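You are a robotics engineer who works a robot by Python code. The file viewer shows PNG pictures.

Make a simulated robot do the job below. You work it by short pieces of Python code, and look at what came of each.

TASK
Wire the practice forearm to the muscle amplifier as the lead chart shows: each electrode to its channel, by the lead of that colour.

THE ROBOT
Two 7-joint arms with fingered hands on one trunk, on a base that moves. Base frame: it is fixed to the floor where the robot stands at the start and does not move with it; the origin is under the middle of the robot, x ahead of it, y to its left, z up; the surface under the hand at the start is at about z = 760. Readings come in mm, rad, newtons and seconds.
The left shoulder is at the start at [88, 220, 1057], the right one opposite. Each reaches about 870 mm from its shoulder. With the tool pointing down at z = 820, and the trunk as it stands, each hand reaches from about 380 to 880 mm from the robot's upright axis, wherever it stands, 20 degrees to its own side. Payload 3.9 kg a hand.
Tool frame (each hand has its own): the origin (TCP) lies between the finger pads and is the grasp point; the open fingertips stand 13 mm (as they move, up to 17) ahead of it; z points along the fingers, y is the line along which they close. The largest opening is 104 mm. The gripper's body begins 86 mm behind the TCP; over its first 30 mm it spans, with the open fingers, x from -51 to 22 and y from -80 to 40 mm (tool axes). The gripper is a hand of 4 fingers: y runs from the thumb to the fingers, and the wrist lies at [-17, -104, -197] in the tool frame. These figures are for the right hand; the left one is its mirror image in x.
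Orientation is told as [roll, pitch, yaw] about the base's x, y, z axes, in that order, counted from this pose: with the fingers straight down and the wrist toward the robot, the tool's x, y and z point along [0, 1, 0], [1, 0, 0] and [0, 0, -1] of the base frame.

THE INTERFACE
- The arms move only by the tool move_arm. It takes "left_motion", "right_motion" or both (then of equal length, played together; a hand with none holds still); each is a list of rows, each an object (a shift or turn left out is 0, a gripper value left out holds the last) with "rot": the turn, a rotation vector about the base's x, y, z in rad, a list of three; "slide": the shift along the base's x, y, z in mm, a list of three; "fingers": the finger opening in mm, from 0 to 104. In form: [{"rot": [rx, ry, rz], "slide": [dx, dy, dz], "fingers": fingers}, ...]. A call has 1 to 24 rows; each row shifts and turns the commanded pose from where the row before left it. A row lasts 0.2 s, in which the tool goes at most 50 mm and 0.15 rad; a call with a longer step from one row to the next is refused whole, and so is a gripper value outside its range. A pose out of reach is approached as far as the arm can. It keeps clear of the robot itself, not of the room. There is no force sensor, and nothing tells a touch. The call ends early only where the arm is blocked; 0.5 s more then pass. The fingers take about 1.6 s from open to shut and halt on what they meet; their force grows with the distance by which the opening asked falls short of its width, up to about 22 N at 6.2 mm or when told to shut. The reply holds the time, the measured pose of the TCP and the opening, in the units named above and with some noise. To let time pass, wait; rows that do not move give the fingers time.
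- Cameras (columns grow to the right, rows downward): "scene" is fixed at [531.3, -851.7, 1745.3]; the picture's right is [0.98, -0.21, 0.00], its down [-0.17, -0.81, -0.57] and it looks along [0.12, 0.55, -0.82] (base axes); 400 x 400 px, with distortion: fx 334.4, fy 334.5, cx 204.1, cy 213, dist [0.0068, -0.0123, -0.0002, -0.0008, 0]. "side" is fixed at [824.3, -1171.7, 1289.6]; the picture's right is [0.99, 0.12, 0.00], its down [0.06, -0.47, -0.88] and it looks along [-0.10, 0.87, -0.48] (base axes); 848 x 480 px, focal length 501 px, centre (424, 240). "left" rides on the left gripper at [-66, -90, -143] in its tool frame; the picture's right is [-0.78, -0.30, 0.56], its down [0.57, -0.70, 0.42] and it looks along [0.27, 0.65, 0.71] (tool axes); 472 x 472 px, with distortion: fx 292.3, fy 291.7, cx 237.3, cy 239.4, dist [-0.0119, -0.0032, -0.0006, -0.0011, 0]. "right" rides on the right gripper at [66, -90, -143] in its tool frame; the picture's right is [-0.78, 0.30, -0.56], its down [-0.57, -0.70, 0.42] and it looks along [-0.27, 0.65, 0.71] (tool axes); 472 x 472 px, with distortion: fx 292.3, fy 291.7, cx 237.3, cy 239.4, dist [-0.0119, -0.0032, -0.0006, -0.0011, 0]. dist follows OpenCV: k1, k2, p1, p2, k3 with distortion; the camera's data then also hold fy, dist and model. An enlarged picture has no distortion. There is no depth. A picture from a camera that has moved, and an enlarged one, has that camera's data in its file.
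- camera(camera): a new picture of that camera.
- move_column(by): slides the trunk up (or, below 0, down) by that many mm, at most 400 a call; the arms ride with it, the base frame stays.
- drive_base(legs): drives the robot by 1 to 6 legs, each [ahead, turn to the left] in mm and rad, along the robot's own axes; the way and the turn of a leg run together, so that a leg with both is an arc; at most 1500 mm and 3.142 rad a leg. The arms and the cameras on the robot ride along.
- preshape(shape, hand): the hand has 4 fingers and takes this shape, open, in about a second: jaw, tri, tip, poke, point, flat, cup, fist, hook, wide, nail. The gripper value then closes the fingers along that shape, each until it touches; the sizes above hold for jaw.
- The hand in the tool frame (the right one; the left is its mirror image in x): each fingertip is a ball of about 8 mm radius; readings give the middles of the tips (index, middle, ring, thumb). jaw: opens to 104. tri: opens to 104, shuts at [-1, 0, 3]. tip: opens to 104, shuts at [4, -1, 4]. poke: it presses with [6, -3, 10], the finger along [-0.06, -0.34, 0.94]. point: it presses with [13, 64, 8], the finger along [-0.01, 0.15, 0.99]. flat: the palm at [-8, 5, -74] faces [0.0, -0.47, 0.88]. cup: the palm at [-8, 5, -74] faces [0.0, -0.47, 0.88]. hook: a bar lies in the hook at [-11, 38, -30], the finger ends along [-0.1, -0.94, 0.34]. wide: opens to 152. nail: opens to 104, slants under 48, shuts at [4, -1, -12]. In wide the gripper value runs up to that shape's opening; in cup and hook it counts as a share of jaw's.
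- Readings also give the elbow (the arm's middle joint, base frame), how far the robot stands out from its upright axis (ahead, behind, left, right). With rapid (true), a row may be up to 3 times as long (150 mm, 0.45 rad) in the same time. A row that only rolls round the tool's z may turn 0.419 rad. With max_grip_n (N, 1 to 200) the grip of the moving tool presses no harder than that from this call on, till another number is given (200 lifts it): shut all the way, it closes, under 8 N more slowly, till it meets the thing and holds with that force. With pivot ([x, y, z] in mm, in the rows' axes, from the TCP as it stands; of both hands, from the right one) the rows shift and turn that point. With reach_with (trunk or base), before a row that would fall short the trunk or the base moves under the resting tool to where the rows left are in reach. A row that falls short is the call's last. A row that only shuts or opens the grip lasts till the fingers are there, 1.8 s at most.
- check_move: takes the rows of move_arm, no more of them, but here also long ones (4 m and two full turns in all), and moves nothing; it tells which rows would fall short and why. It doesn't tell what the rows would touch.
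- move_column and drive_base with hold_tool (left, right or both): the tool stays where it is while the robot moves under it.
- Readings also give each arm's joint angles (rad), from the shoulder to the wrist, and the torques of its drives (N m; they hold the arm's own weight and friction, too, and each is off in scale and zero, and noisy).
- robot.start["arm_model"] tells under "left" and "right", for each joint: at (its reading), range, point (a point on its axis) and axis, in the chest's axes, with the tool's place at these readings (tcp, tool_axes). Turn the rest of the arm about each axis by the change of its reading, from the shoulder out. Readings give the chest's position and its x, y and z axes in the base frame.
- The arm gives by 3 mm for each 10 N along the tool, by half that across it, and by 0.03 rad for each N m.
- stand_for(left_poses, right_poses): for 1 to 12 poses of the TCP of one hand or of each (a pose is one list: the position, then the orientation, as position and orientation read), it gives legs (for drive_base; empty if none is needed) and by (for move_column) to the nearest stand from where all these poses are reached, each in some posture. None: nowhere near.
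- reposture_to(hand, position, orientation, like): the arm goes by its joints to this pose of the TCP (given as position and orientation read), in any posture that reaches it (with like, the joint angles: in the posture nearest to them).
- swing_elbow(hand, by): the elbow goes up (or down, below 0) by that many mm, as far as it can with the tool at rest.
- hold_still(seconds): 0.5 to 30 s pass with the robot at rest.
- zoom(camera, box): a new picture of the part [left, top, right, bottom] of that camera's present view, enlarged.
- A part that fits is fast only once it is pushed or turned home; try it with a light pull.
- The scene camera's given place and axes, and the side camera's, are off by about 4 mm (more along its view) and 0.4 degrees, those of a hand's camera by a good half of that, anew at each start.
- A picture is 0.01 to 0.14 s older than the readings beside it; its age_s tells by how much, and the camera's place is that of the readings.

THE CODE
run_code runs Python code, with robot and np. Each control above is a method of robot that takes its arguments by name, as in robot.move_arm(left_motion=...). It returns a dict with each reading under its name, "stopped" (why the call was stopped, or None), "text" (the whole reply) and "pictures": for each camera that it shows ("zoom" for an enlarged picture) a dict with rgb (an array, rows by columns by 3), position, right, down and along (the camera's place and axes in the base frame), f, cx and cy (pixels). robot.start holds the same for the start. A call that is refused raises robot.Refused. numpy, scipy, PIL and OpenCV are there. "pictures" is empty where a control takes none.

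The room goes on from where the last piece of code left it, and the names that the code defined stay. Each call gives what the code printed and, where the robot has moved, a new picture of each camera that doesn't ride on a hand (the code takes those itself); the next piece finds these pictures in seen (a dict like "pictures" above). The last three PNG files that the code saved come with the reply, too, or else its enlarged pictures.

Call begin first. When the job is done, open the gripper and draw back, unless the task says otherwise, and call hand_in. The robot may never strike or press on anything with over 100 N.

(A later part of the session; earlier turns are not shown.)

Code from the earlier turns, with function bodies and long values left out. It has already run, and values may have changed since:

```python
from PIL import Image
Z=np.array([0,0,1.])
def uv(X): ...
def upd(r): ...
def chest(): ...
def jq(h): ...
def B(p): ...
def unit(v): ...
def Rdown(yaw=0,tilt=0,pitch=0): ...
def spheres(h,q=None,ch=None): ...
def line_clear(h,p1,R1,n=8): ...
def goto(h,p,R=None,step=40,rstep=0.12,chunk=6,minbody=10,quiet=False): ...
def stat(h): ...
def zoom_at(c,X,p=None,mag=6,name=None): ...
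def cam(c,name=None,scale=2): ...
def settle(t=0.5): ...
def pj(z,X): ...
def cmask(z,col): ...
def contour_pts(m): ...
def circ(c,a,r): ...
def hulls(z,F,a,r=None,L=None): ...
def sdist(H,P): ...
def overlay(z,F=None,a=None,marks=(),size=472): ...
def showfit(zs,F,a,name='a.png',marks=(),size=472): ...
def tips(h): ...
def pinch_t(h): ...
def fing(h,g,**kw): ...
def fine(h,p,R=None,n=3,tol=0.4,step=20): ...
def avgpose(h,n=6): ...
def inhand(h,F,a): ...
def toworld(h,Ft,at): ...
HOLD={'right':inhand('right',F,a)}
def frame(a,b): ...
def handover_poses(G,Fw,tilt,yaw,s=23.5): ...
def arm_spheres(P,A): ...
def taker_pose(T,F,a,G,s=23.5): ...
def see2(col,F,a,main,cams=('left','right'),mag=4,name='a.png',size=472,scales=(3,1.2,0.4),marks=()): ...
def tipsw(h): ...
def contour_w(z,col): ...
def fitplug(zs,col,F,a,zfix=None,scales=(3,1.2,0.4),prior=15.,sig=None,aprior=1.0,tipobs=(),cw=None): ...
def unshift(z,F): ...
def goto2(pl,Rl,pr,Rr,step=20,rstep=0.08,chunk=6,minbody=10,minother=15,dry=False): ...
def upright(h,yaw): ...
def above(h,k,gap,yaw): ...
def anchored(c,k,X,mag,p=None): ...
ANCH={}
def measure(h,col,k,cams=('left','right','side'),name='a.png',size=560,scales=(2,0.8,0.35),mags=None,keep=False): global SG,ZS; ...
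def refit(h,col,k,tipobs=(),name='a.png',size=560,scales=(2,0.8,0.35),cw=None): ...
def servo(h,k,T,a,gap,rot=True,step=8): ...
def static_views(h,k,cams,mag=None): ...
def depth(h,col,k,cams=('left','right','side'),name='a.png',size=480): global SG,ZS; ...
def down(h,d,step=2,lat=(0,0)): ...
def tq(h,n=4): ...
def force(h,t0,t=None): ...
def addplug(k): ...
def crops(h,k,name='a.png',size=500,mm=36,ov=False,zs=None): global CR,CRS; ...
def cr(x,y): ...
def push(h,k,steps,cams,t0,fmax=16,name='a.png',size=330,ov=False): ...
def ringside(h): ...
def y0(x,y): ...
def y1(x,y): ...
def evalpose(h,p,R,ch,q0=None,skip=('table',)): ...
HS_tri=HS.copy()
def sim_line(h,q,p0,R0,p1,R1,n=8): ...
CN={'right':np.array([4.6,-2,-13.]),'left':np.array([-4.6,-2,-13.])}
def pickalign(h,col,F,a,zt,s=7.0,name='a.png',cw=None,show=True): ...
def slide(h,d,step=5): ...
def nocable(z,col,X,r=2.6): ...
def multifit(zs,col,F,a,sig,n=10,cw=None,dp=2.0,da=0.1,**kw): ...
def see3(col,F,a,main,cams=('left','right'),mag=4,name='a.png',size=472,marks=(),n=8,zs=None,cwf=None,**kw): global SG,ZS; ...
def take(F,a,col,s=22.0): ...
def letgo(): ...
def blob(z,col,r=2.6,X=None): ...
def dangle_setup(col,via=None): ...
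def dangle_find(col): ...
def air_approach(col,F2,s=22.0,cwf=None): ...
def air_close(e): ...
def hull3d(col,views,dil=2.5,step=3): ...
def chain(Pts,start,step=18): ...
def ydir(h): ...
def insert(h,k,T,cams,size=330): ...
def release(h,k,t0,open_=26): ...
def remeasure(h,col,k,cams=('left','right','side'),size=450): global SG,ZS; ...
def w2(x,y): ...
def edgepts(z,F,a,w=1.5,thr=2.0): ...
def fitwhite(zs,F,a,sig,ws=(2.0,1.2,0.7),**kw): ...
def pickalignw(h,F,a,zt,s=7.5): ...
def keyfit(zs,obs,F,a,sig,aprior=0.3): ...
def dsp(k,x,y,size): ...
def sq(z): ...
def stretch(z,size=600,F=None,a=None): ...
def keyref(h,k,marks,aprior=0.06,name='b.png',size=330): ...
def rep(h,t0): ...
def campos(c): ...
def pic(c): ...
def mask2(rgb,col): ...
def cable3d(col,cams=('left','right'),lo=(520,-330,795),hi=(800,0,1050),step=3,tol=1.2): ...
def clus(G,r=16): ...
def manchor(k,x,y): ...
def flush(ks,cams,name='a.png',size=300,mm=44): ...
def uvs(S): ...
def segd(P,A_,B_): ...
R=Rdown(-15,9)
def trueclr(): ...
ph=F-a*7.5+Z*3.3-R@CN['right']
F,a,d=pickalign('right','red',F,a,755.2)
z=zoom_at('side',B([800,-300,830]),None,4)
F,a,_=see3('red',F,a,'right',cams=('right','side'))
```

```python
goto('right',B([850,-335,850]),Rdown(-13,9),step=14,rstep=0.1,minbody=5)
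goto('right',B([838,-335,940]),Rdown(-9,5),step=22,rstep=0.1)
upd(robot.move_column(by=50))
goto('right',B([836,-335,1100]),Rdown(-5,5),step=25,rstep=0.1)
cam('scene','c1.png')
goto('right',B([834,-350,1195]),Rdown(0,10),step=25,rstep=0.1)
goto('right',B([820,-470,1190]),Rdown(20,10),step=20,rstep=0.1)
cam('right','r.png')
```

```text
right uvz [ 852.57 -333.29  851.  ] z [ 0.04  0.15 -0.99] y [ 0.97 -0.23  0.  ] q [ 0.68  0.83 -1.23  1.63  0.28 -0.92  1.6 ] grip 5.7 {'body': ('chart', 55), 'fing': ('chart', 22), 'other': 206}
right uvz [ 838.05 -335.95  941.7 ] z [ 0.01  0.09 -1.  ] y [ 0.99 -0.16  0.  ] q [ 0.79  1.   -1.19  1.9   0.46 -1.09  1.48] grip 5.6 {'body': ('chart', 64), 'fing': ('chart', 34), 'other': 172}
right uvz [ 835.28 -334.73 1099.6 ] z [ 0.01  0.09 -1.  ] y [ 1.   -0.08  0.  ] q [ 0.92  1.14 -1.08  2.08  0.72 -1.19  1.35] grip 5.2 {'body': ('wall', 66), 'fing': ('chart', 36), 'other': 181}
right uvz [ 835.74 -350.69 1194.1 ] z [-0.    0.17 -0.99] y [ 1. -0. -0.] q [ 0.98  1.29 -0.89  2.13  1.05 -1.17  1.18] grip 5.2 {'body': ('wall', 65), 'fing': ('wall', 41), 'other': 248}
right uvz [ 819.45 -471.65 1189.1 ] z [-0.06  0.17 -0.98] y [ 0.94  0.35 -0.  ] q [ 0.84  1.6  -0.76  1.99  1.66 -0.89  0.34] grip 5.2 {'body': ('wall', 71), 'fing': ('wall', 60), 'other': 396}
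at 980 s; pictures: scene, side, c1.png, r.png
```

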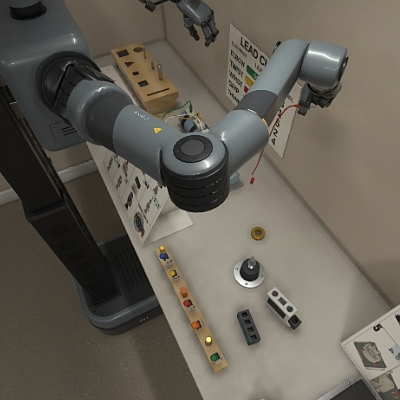

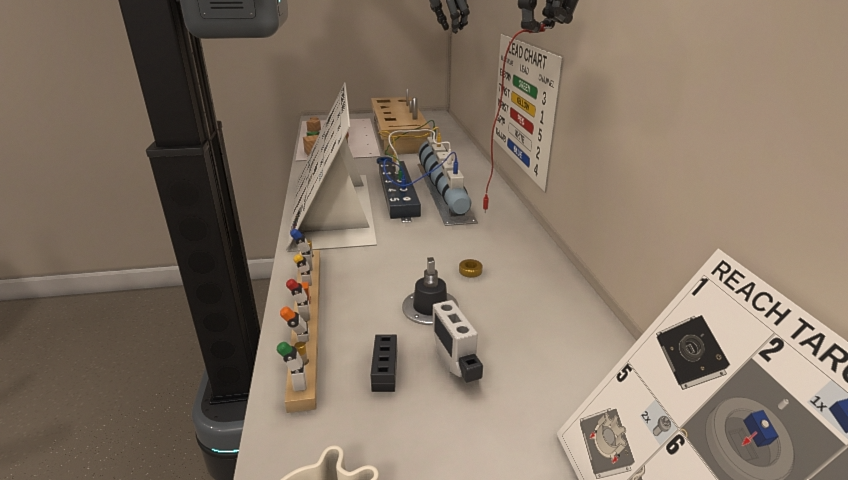

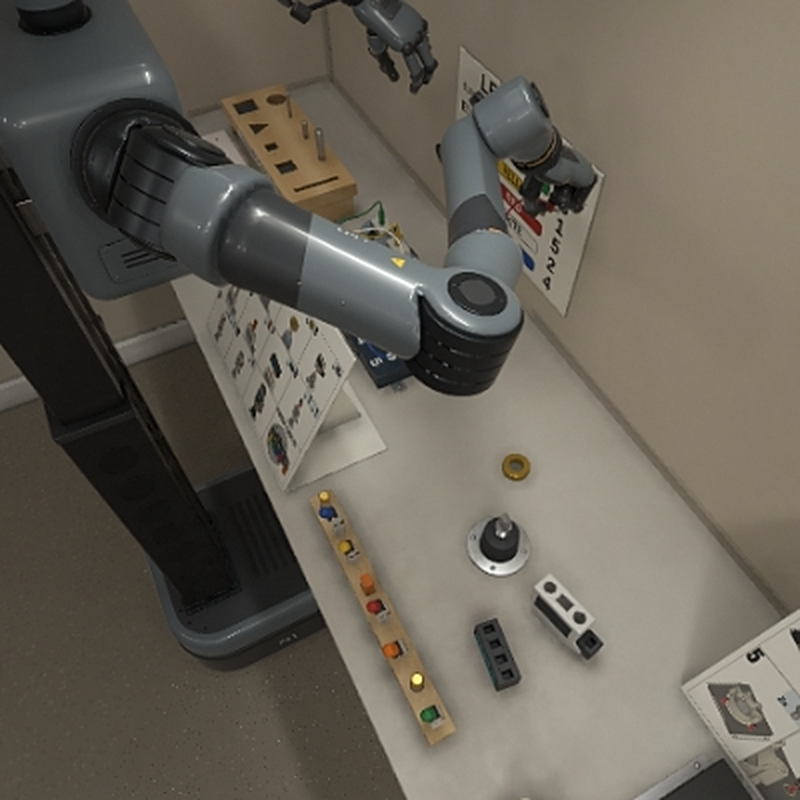

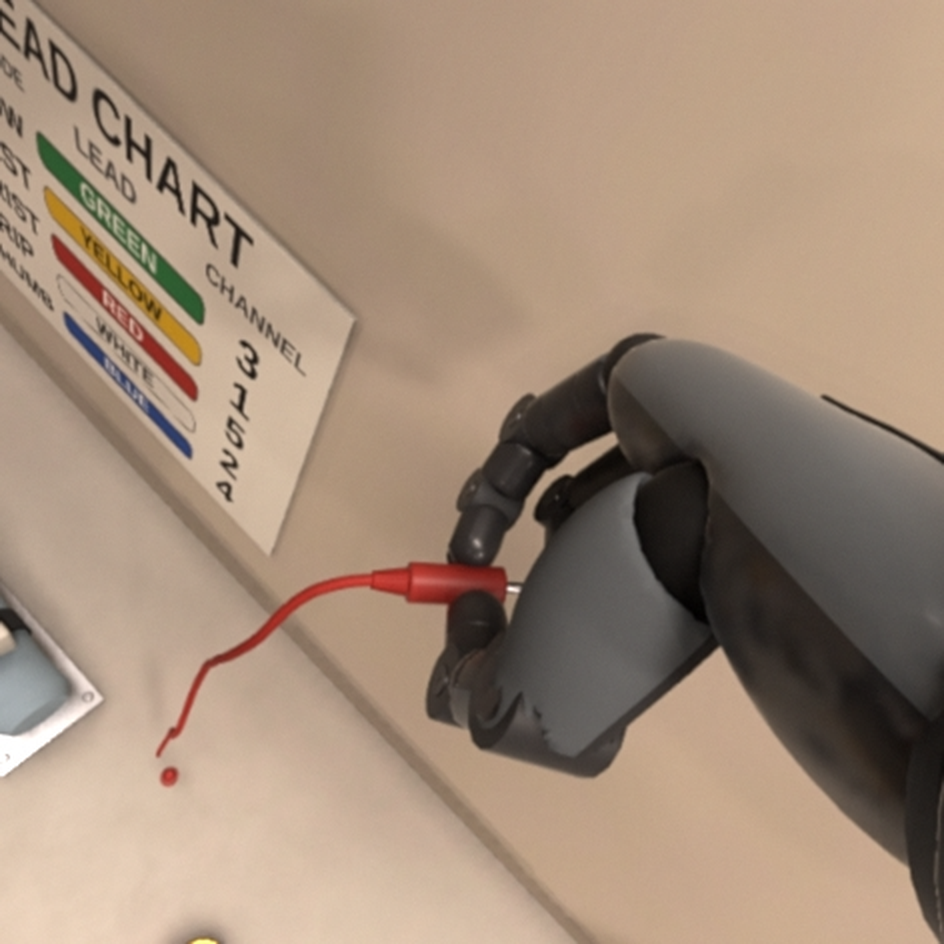

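```python
HOLD['right']=(np.array([-3.3,0.6,-8.7]),unit(np.array([-0.90,0.42,-0.1])))
goto('right',B([770,-460,1110]),Rdown(45,10),step=20,rstep=0.1)
HO=(B([760,-390,1060]),35,-80); (pG,RG),(pT,RT)=handover_poses('right',*HO)
print(uv(pG),uv(pT))
goto('right',pG,RG,step=15,rstep=0.08)
fing('left',29)
tg=pT+RT@np.array([90,0,-50.])
print(line_clear('left',tg,RT))
goto('left',B([755,-130,1180]),Rdown(-60,20),step=35,rstep=0.12)
goto('left',tg,RT,step=30,rstep=0.12)
settle(0.5)
F,a=toworld('right',*HOLD['right'])
F,a,_=see3('red',F,a,'left')
print(inhand('right',F,a))
```

```text
right uvz [ 771.12 -457.71 1111.1 ] z [-0.12  0.12 -0.99] y [ 0.71  0.71 -0.  ] q [ 0.7   1.56 -0.77  1.97  1.92 -0.86 -0.28] grip 5.2 {'body': ('wall', 109), 'fing': ('wall', 99), 'other': 375}
[ 756.92 -382.08 1063.85] [ 743.8  -392.35 1081.63]
right uvz [ 756.35 -381.67 1064.1 ] z [-0.23  0.97  0.08] y [0.96 0.22 0.17] q [ 0.12  0.68 -0.09  1.4   2.47 -1.19 -0.24] grip 5.1 {'body': ('spindle', 80), 'fing': ('wall', 113), 'other': 397}
{'ok': True, 'mg': 0.13, 'body': ('wall', 150), 'fing': ('wall', 125), 'other': 148}
left uvz [ 756.67 -130.38 1178.5 ] z [ 0.29  0.18 -0.94] y [ 0.5  -0.86 -0.01] q [ 1.8   1.29 -1.81  2.37  0.97 -0.72  0.63] grip 27.9 {'body': ('wall', 159), 'fing': ('wall', 138), 'other': 278}
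left uvz [ 789.77 -385.65 1174.8 ] z [ 0.56  0.1  -0.82] y [ 0.17 -0.98 -0.  ] q [ 1.84  0.48 -1.73  1.78  0.81 -0.73  0.61] grip 27.9 {'body': ('wall', 151), 'fing': ('wall', 125), 'other': 148}
fit [ 761.3  -391.31 1060.  ] [ 0.59  0.   -0.8 ] [92, 455] [[-0.0, -0.0], [1.1, -0.6]]
(array([ -4.24,   0.85, -10.19]), array([-0.88,  0.43, -0.2 ]))
at 997 s; pictures: scene, side, a.png
```

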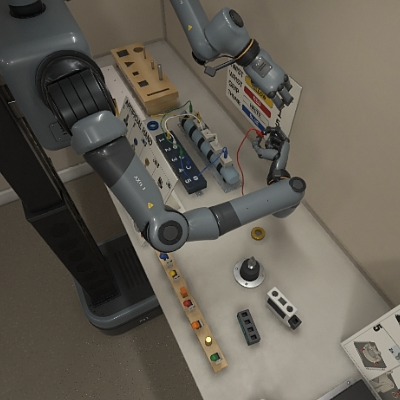

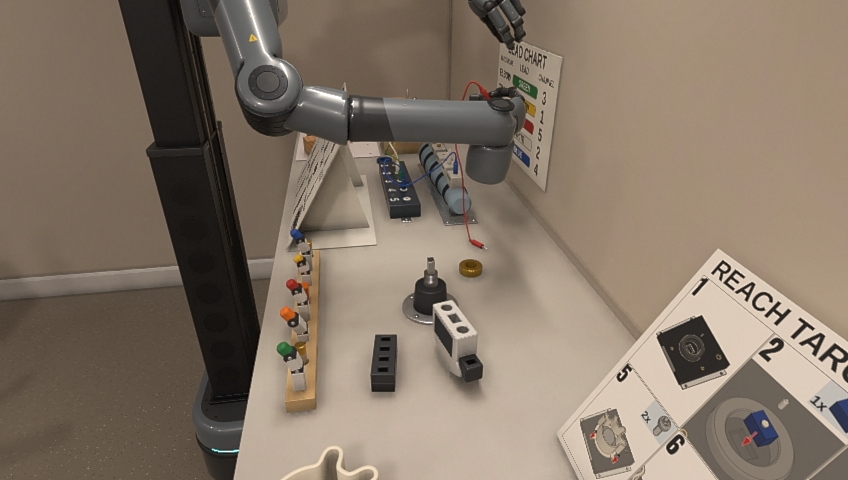

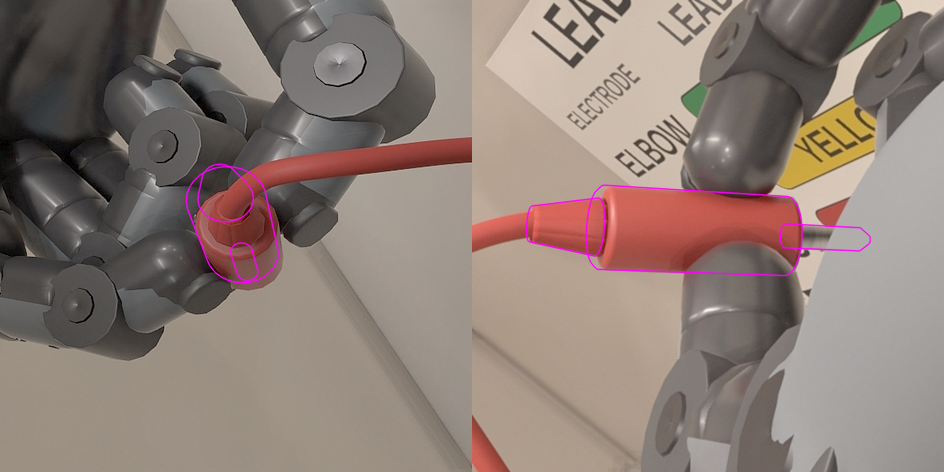

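```python
F,a=toworld('right',*HOLD['right'])
print(uv(F),uv(a))
pT2,RT2=taker_pose('left',F,a,'right')
goto('left',pT2+RT2@np.array([25,0,-42.]),RT2,step=20,rstep=0.1,minbody=0)
settle(0.5)
F,a,_=see3('red',F,a,'left')
print(inhand('right',F,a), inhand('left',F,a))
```

```text
[ 760.58 -390.03 1061.  ] [ 0.56  0.1  -0.82]
left uvz [ 739.58 -393.15 1131.9 ] z [ 0.56  0.1  -0.82] y [ 0.18 -0.98  0.01] q [ 1.76  0.43 -1.75  1.87  0.63 -0.83  0.77] grip 27.9 {'body': ('sign', 173), 'fing': ('wall', 173), 'other': 122}
fit [ 759.95 -391.2  1058.87] [ 0.56 -0.11 -0.82] [145, 438] [[0.0, -0.0], [1.6, -2.0]]
(array([-5.18, -0.53, -9.9 ]), array([-0.88,  0.38, -0.3 ])) (array([-24.9 ,   1.63,  71.65]), array([-0.02,  0.21,  0.98]))
at 998 s; pictures: scene, side, a.png
```

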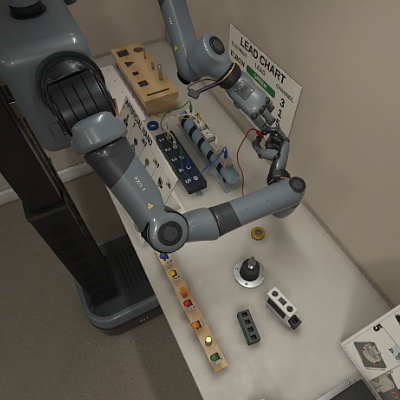

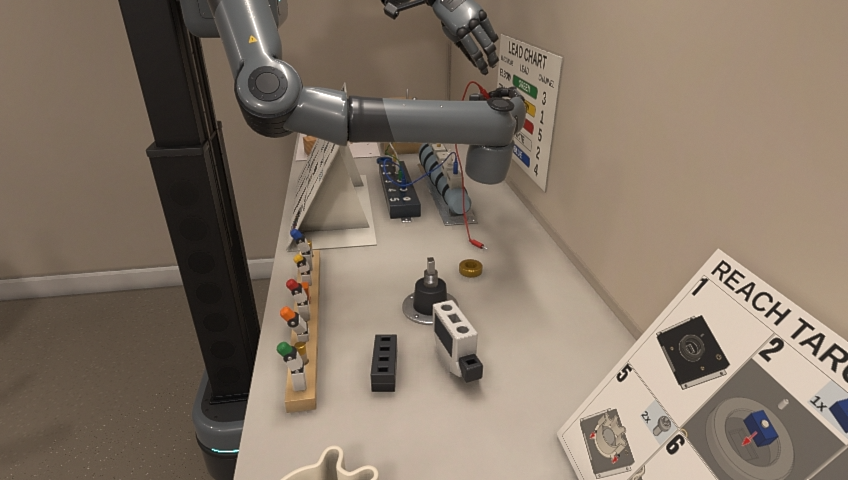

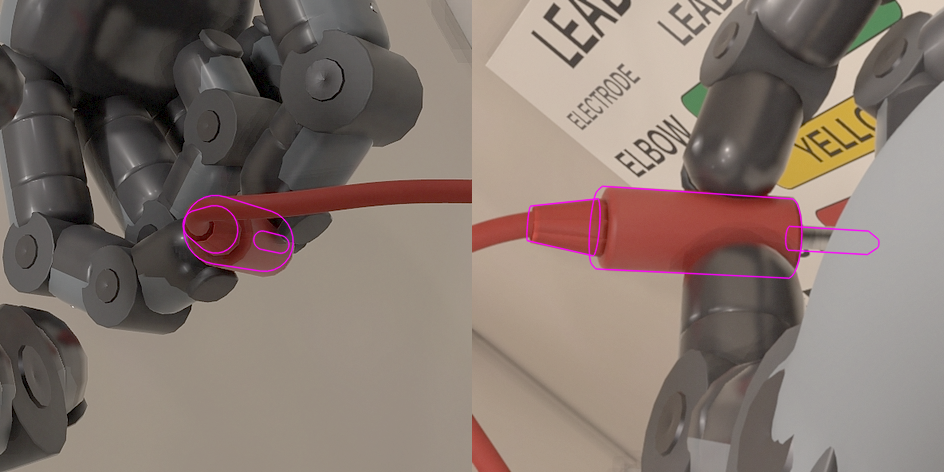

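```python
pT2,RT2=taker_pose('left',F,a,'right')
print(line_clear('left',pT2,RT2))
goto('left',pT2+RT2@np.array([8,0,-24.]),RT2,step=10,rstep=0.08,minbody=0)
settle(0.5)
F,a,_=see3('red',F,a,'left')
print(inhand('right',F,a), inhand('left',F,a))
```

```text
{'ok': True, 'mg': 0.64, 'body': ('sign', 125), 'fing': ('pTHUMB', 165), 'other': 74}
left uvz [ 737.29 -383.11 1104.8 ] z [ 0.57 -0.11 -0.82] y [ 0.07 -0.98  0.18] q [ 1.52  0.55 -1.73  1.9   0.24 -0.66  0.86] grip 27.9 {'body': ('sign', 139), 'fing': ('wall', 179), 'other': 99}
fit [ 760.8  -390.01 1059.5 ] [ 0.54 -0.09 -0.83] [242, 439] [[0.0, -0.0], [1.6, -0.9]]
(array([-4.77,  0.52, -9.15]), array([-0.89,  0.36, -0.28])) (array([-6.31,  0.01, 50.85]), array([-0.02, -0.02,  1.  ]))
at 1000 s; pictures: scene, side, a.png
```

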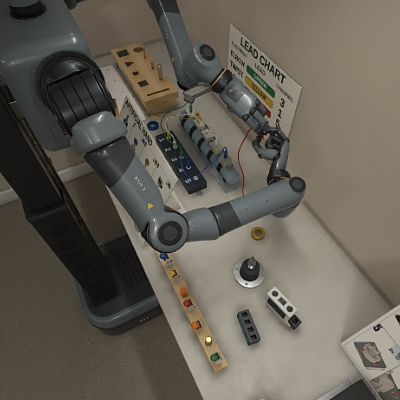

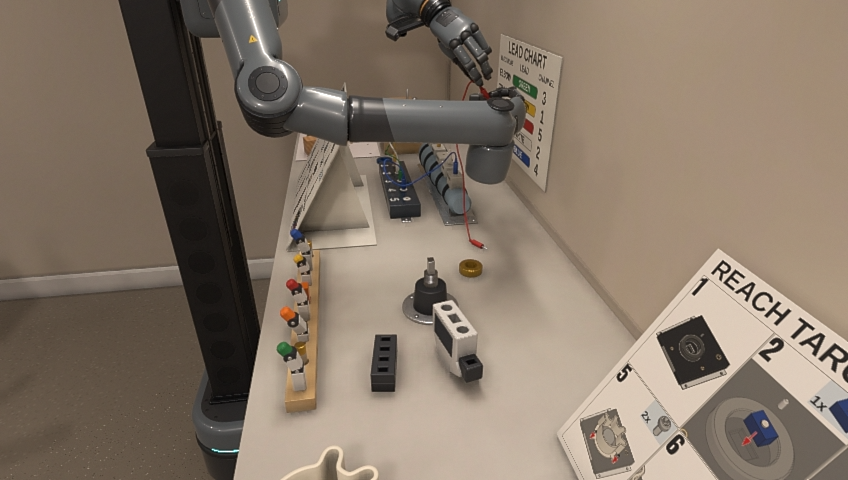

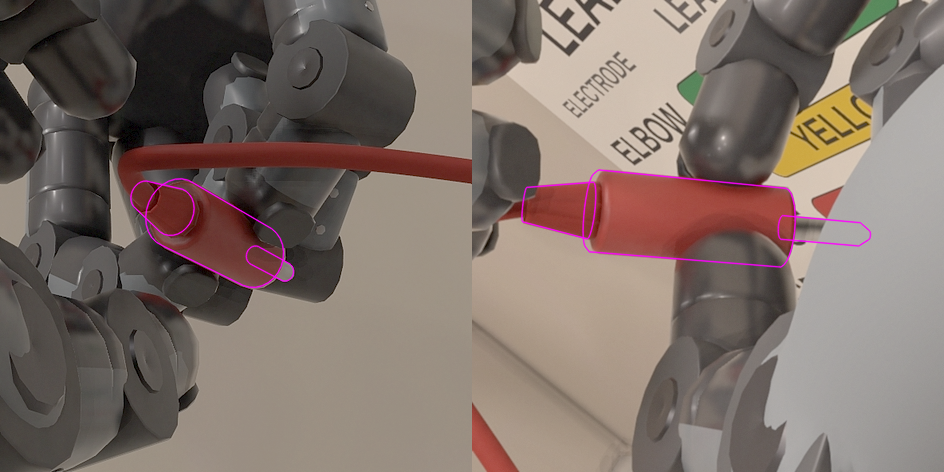

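```python
ok=take(F,a,'red')
print(ok, np.round(tips('left'),1))
```

```text
left grip 5.0 [-8.2 10.9  3.2 11.4  9.1  3.   0.1 -9.6  2.5]
True [[ -8.2  10.9   3.2]
 [ 11.4   9.1   3. ]
 [ 29.9  -6.1 -63. ]
 [  0.1  -9.6   2.5]]
at 1004 s; pictures: scene, side, b.png
```

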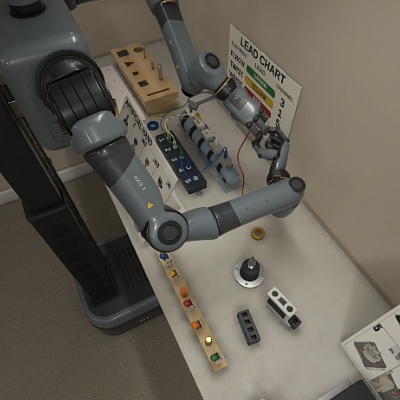

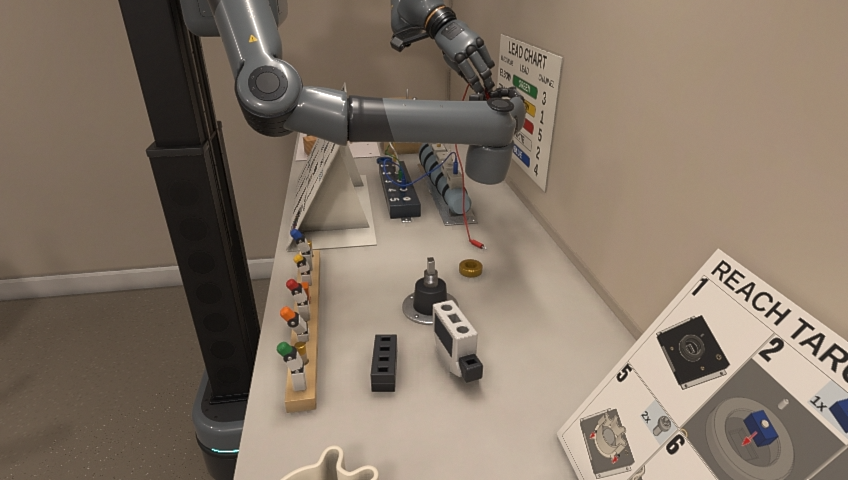

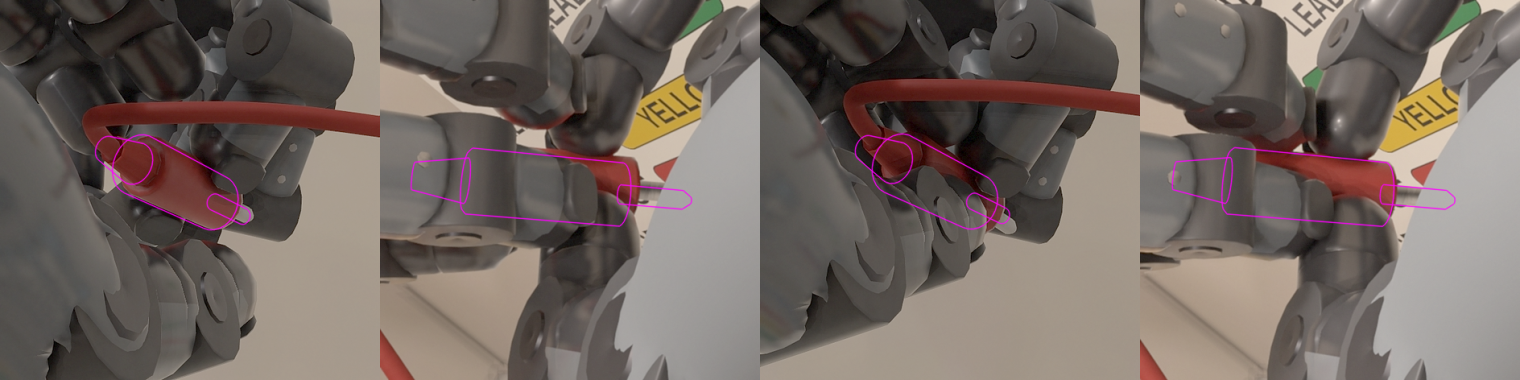

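```python
letgo()
fing('left',0,max_grip_n=14)
HOLD['left']=(np.array([3,1,25.5]),unit(np.array([0.02,-0.08,1])))
F,a=toworld('left',*HOLD['left'])
F,a,_=see3('red',F,a,'left',name='b.png')
print(inhand('left',F,a), np.round(tips('left'),1))
HS=HS_tri
dangle_setup('red',via=[745,-400,1130])
F2,a2,zs=dangle_find('red')
print(uv(F2),uv(a2)); stat('left'); stat('right')
```

```text
left grip 3.7 [ -8.   11.4   4.2  10.6   9.    3.4   0.2 -10.3   3.1]
fit [ 760.83 -385.23 1057.16] [ 0.59  0.05 -0.8 ] [40, 295] [[0.0, 0.0], [-1.5, -2.5]]
(array([ 1.01, -4.21, 27.44]), array([ 0.07, -0.13,  0.99])) [[ -7.9   9.4   3.8]
 [ 10.6   9.    3.4]
 [ 30.3  -4.4 -63.1]
 [  0.9  -9.4   2. ]]
right uvz [ 747.98 -499.72  878.7 ] z [-0.07  0.26 -0.96] y [ 0.97  0.26 -0.  ] q [-0.01  0.95 -0.39  1.76  1.09 -0.7   0.08] grip 33.1 {'body': ('spindle', 127), 'fing': ('ring', 94), 'other': 181}
blob [ 746.88 -395.48  871.68] [0.91, 0.91]
fit [ 749.27 -394.3   853.08] [ 0.02  0.02 -1.  ] [389, 91] [[0.0, -0.0], [5.9, 0.0]]
[ 749.27 -394.3   853.08] [ 0.02  0.02 -1.  ]
left uvz [ 779.62 -390.1  1216.6 ] z [ 0.22  0.13 -0.97] y [ 0.5  -0.87 -0.  ] q [ 1.84  0.46 -1.52  1.68  1.23 -0.92  0.69] grip 1.9 {'body': ('wall', 128), 'fing': ('wall', 110), 'other': 227}
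right uvz [ 747.9  -500.01  879.1 ] z [-0.07  0.25 -0.97] y [0.97 0.26 0.  ] q [-0.01  0.95 -0.39  1.76  1.09 -0.7   0.08] grip 33.1 {'body': ('spindle', 127), 'fing': ('ring', 94), 'other': 180}
at 1029 s; pictures: scene, side, b.png, a.png
```

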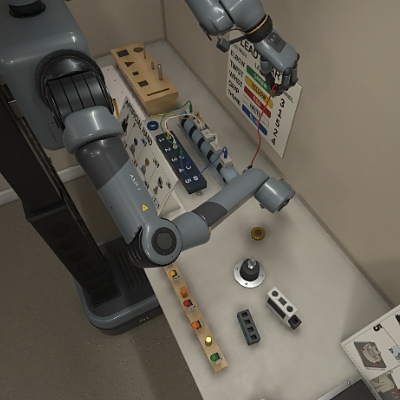

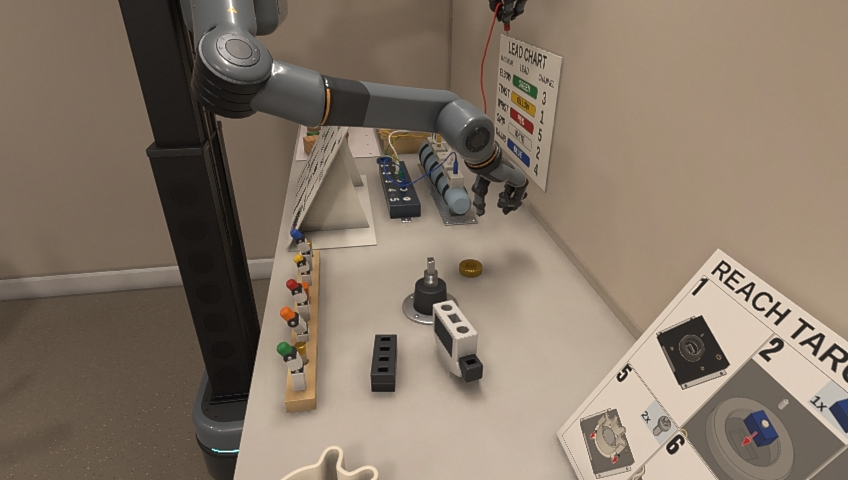

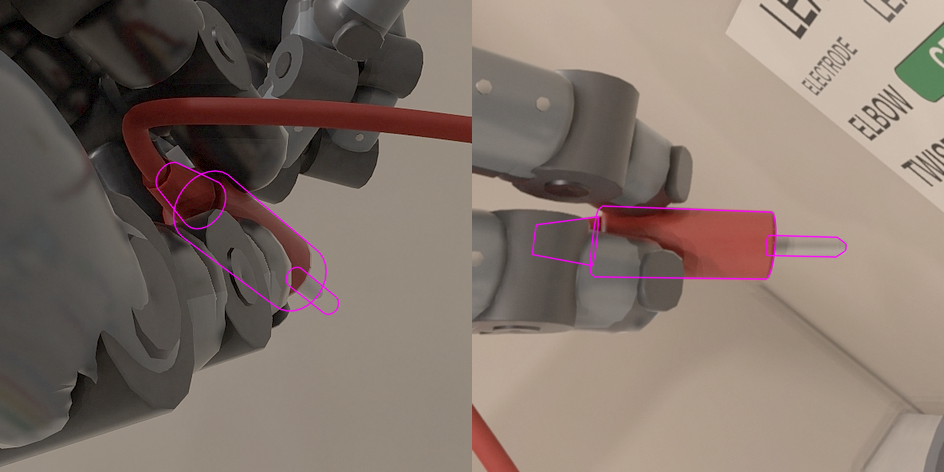

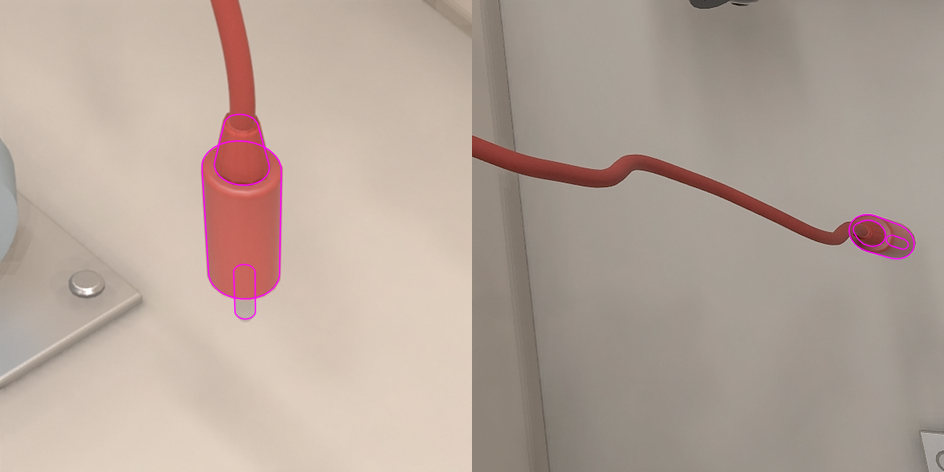

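```python
F2,a2,e=air_approach('red',F2,s=19.2)
print(uv(F2),uv(a2),e, inhand('right',F2,a2)); stat('right')
```

```text
fit [ 748.34 -397.14  852.35] [ 0.   -0.01 -1.  ] [315, 295] [[0.0, 0.0], [-1.1, -3.5]]
err [-1.59 -0.22  1.91]
[ 748.34 -397.14  852.35] [ 0.   -0.01 -1.  ] [-1.59 -0.22  1.91] (array([-7.01,  0.35, 24.19]), array([-0.23,  0.  ,  0.97]))
right uvz [ 747.76 -395.83  877.5 ] z [-0.06  0.22 -0.97] y [ 0.97  0.26 -0.  ] q [ 0.01  0.75 -0.5   1.86  0.64 -0.79  0.38] grip 33.1 {'body': ('sign', 83), 'fing': ('forearm', 72), 'other': 140}
at 1033 s; pictures: scene, side, b.png
```

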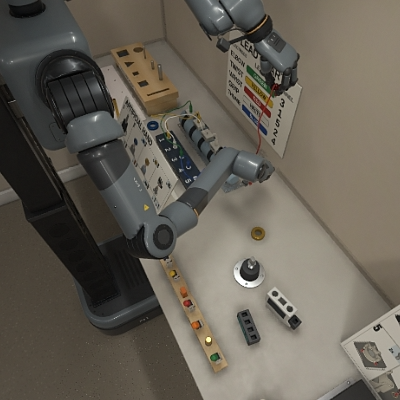

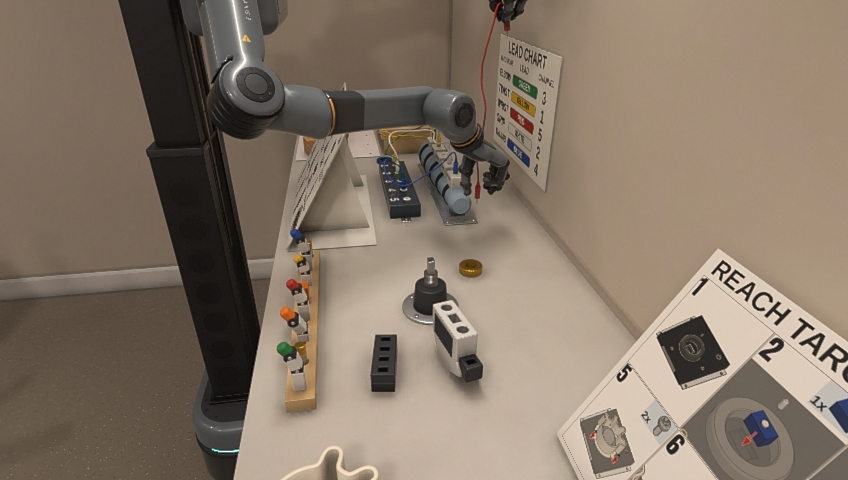

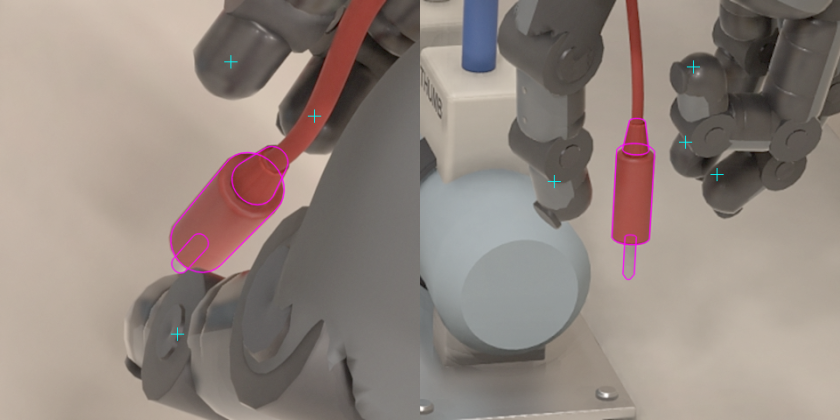

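```python
air_close(e)
HOLD['right']=(np.array([-2,-1,20.5]),unit(np.array([-0.10,-0.09,1])))
F,a=toworld('right',*HOLD['right'])
F,a,_=see3('red',F,a,'right',cams=('right','side'),mag=5)
print(inhand('right',F,a))
```

```text
1.3 [  7.4   7.3   5.2 -12.1   9.    2.9  -0.2 -11.    2.8]
fit [ 751.42 -396.44  858.24] [-0.09  0.06 -0.99] [85, 180] [[0.0, -0.0], [-1.9, 2.4]]
(array([-4.03,  2.18, 16.78]), array([-0.14, -0.07,  0.99]))
at 1038 s; pictures: scene, side, a.png
```

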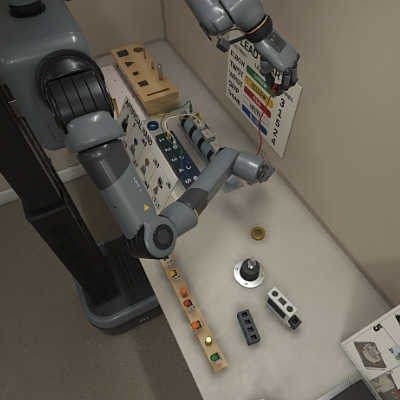

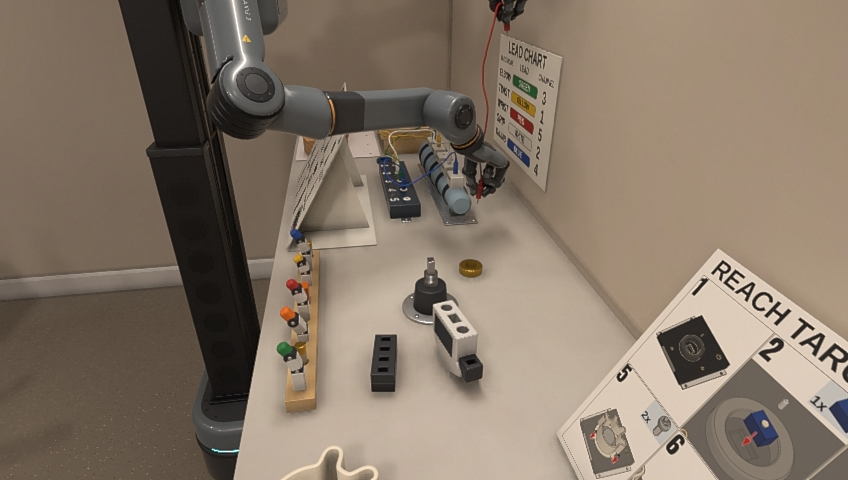

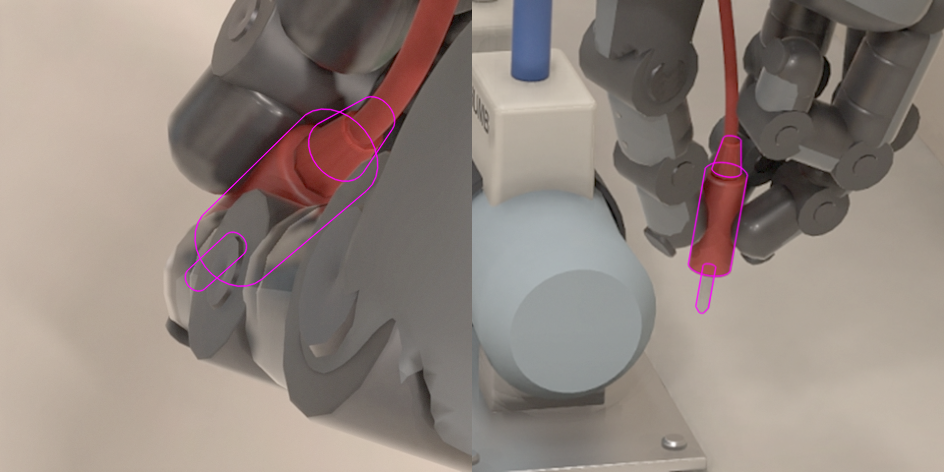

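```python
print(goto2(B([755,-270,1140]),Rdown(-55,5),B([720,-450,960]),Rdown(30,15)))
pl,Rl=above('left','WRIST',22,-50)
print(uv(pl))
print(goto2(B([745,-200,1100]),Rl,B([665,-410,975]),Rdown(55,15)))
upd(robot.swing_elbow(hand='right',by=70))
Rw=upright('right',62)
print(goto2(pl+Z*100,Rl,B([610,-320,965]),Rw,dry=True))
print(goto2(pl+Z*100,Rl,B([610,-320,965]),Rw))
stat('left'); stat('right')
cam('right','r.png'); cam('left','l.png')
z=zoom_at('side',B([700,-130,900]),None,5); Image.fromarray(z['rgb']).save('b.png')
```

```text
True
[ 727.3  -111.84  920.08]
True
{'ok': True, 'mg': 0.11, 'body': ('sign', 51), 'fing': ('sign', 87), 'other': 180}
True
left uvz [ 725.43 -113.18 1020.8 ] z [ 0.03 -0.08 -1.  ] y [ 0.64 -0.76  0.08] q [ 1.18  1.27 -1.68  2.23  0.62 -0.46  0.88] grip 3.3 {'body': ('sign', 145), 'fing': ('pGRIP', 90), 'other': 204}
right uvz [ 611.16 -318.66  965.1 ] z [-0.04  0.12 -0.99] y [0.47 0.88 0.09] q [ 0.1   1.33 -0.76  2.4   1.09 -0.61 -0.12] grip 1.1 {'body': ('sign', 51), 'fing': ('sign', 87), 'other': 181}
at 1046 s; pictures: scene, side, r.png, l.png, b.png
```

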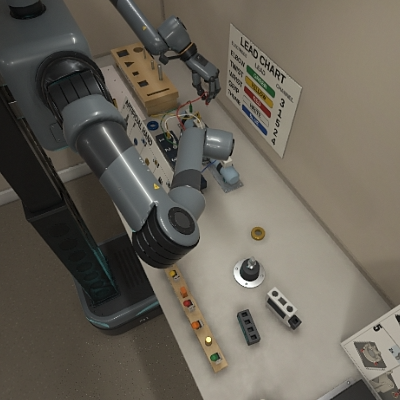

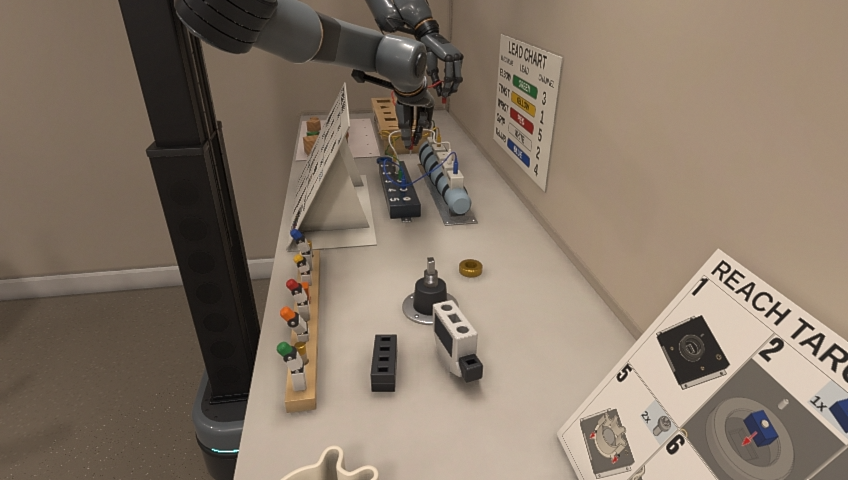

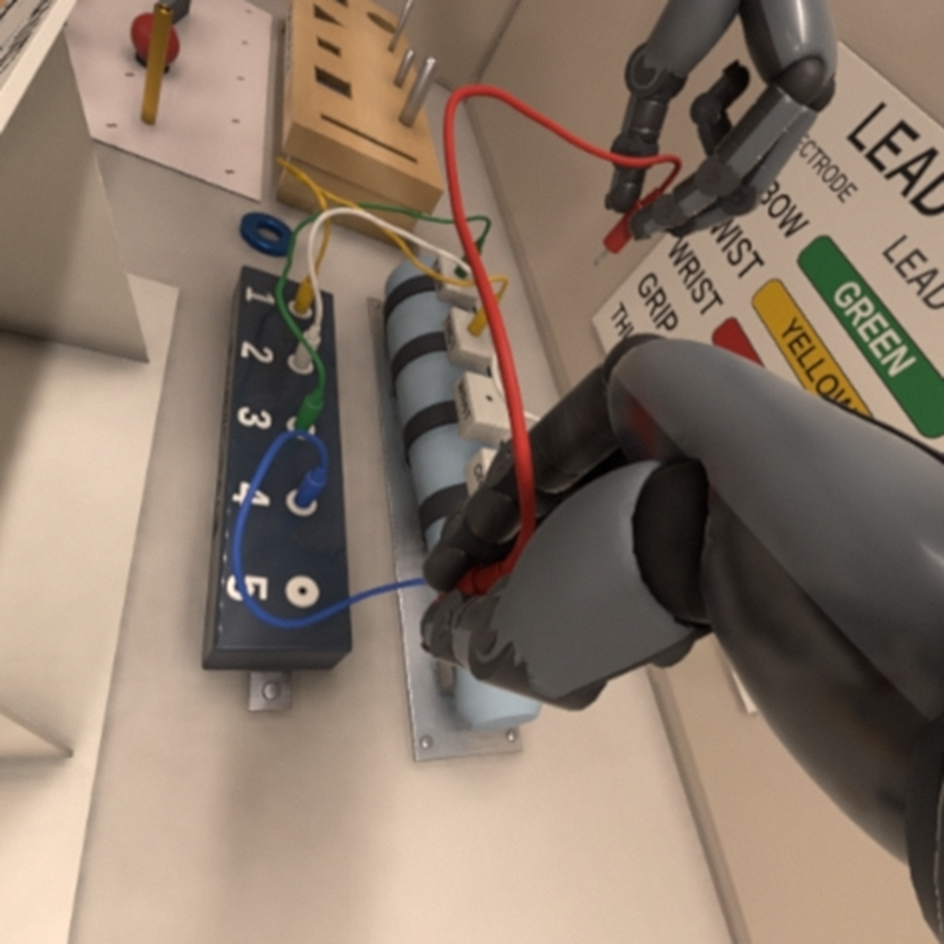

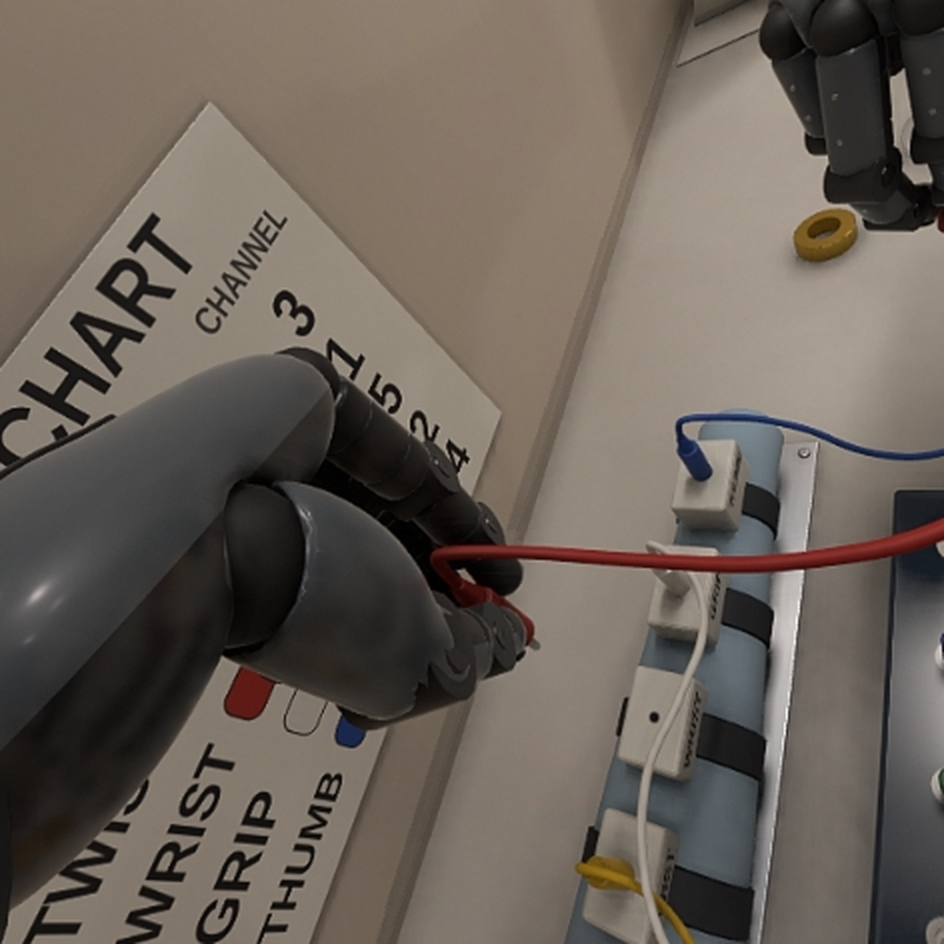

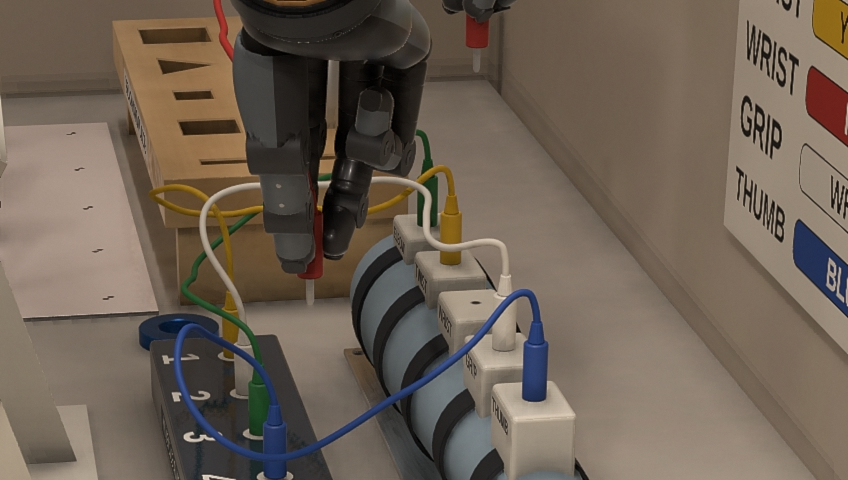

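```python
PLft=pic('left')
def ray2(P,x,y):
    d=np.array(P['along'])+np.array(P['right'])*(x-P['cx'])/P['f']+np.array(P['down'])*(y-P['cy'])/P['f']
    return np.array(P['position']),unit(d)
def dens(pts,n=20):
    pts=np.array(pts,float); return np.vstack([pts[i]+(pts[i+1]-pts[i])*t for i in range(len(pts)-1) for t in np.linspace(0,1,n,endpoint=False)])
sp=dens([(505,260),(495,243),(470,243),(445,248),(432,241),(426,225),(429,203),(422,186),(405,180),(375,180)])
for x,y in [(700,600),(702,640),(690,675),(675,715),(655,755),(644,795),(642,850),(655,920)]:
    o1,d1=ray2(PLft,x/2,y/2); best=None
    for s in sp:
        o2,d2=ray2(z,*s)
        t=np.linalg.lstsq(np.c_[d1,-d2],o2-o1,rcond=None)[0]
        X1=o1+d1*t[0]; X2=o2+d2*t[1]; e_=np.linalg.norm(X1-X2)
        if best is None or e_<best[0]: best=(e_,X1,s)
    print((x,y),round(best[0],1),np.round(uv(best[1])),np.round(best[2]))
```

```text
(700, 600) 0.0 [ 701. -156.  906.] [436. 243.]
(702, 640) 0.1 [ 688. -133.  932.] [404. 180.]
(690, 675) 0.1 [ 692. -120.  928.] [406. 180.]
(675, 715) 0.1 [ 697. -105.  923.] [410. 182.]
(655, 755) 0.0 [716. -91. 884.] [440. 246.]
(644, 795) 0.0 [720. -75. 878.] [441. 246.]
(642, 850) 0.0 [705. -57. 909.] [408. 181.]
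(655, 920) 0.1 [697. -37. 905.] [388. 180.]
at 1046 s; pictures: none, as the robot has not moved
```

```python
print(goto2(pl+B([18,0,40]),Rl,B([606,-312,950]),Rw,step=15))
fing('left',0,max_grip_n=22)
goto('left',pl+B([18,0,-6]),Rl,step=10,minbody=5)
cam('left','l.png')
goto('left',pl+B([0,0,-6]),Rl,step=5,minbody=5)
settle(0.5)
stat('right')
ANCH.clear()
T,a=measure('left','red','WRIST')
cam('left','l2.png')
```

```text
True
left uvz [ 744.66 -112.94  914.9 ] z [ 0.04 -0.07 -1.  ] y [ 0.64 -0.76  0.08] q [ 0.96  1.06 -1.66  1.92  0.4  -0.37  0.92] grip 2.3 {'body': ('pTWIST', 59), 'fing': ('pTWIST', 25), 'other': 185}
left uvz [ 727.89 -111.5   914.1 ] z [ 0.03 -0.08 -1.  ] y [ 0.64 -0.76  0.08] q [ 0.91  1.09 -1.63  1.96  0.35 -0.38  0.93] grip 2.3 {'body': ('pTWIST', 59), 'fing': ('pTWIST', 25), 'other': 182}
right uvz [ 605.06 -311.37  950.  ] z [-0.05  0.13 -0.99] y [0.47 0.88 0.09] q [ 0.09  1.29 -0.79  2.38  1.03 -0.62 -0.11] grip 1.3 {'body': ('sign', 36), 'fing': ('sign', 82), 'other': 188}
[('left', [0.4, 0.8]), ('right', False), ('side', [0.2, 0.1])]
tip-hole [ 0.28  2.65 13.5 ] axis [-0.02  0.07 -1.  ] inl [107, 57, 123] off [[-0.0, -0.0], [2.4, 0.8], [-0.1, 0.0]] inhand [ 4.09 -0.19 27.72] [ 0.06 -0.15  0.99]
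at 1052 s; pictures: scene, side, l.png, a.png, l2.png
```

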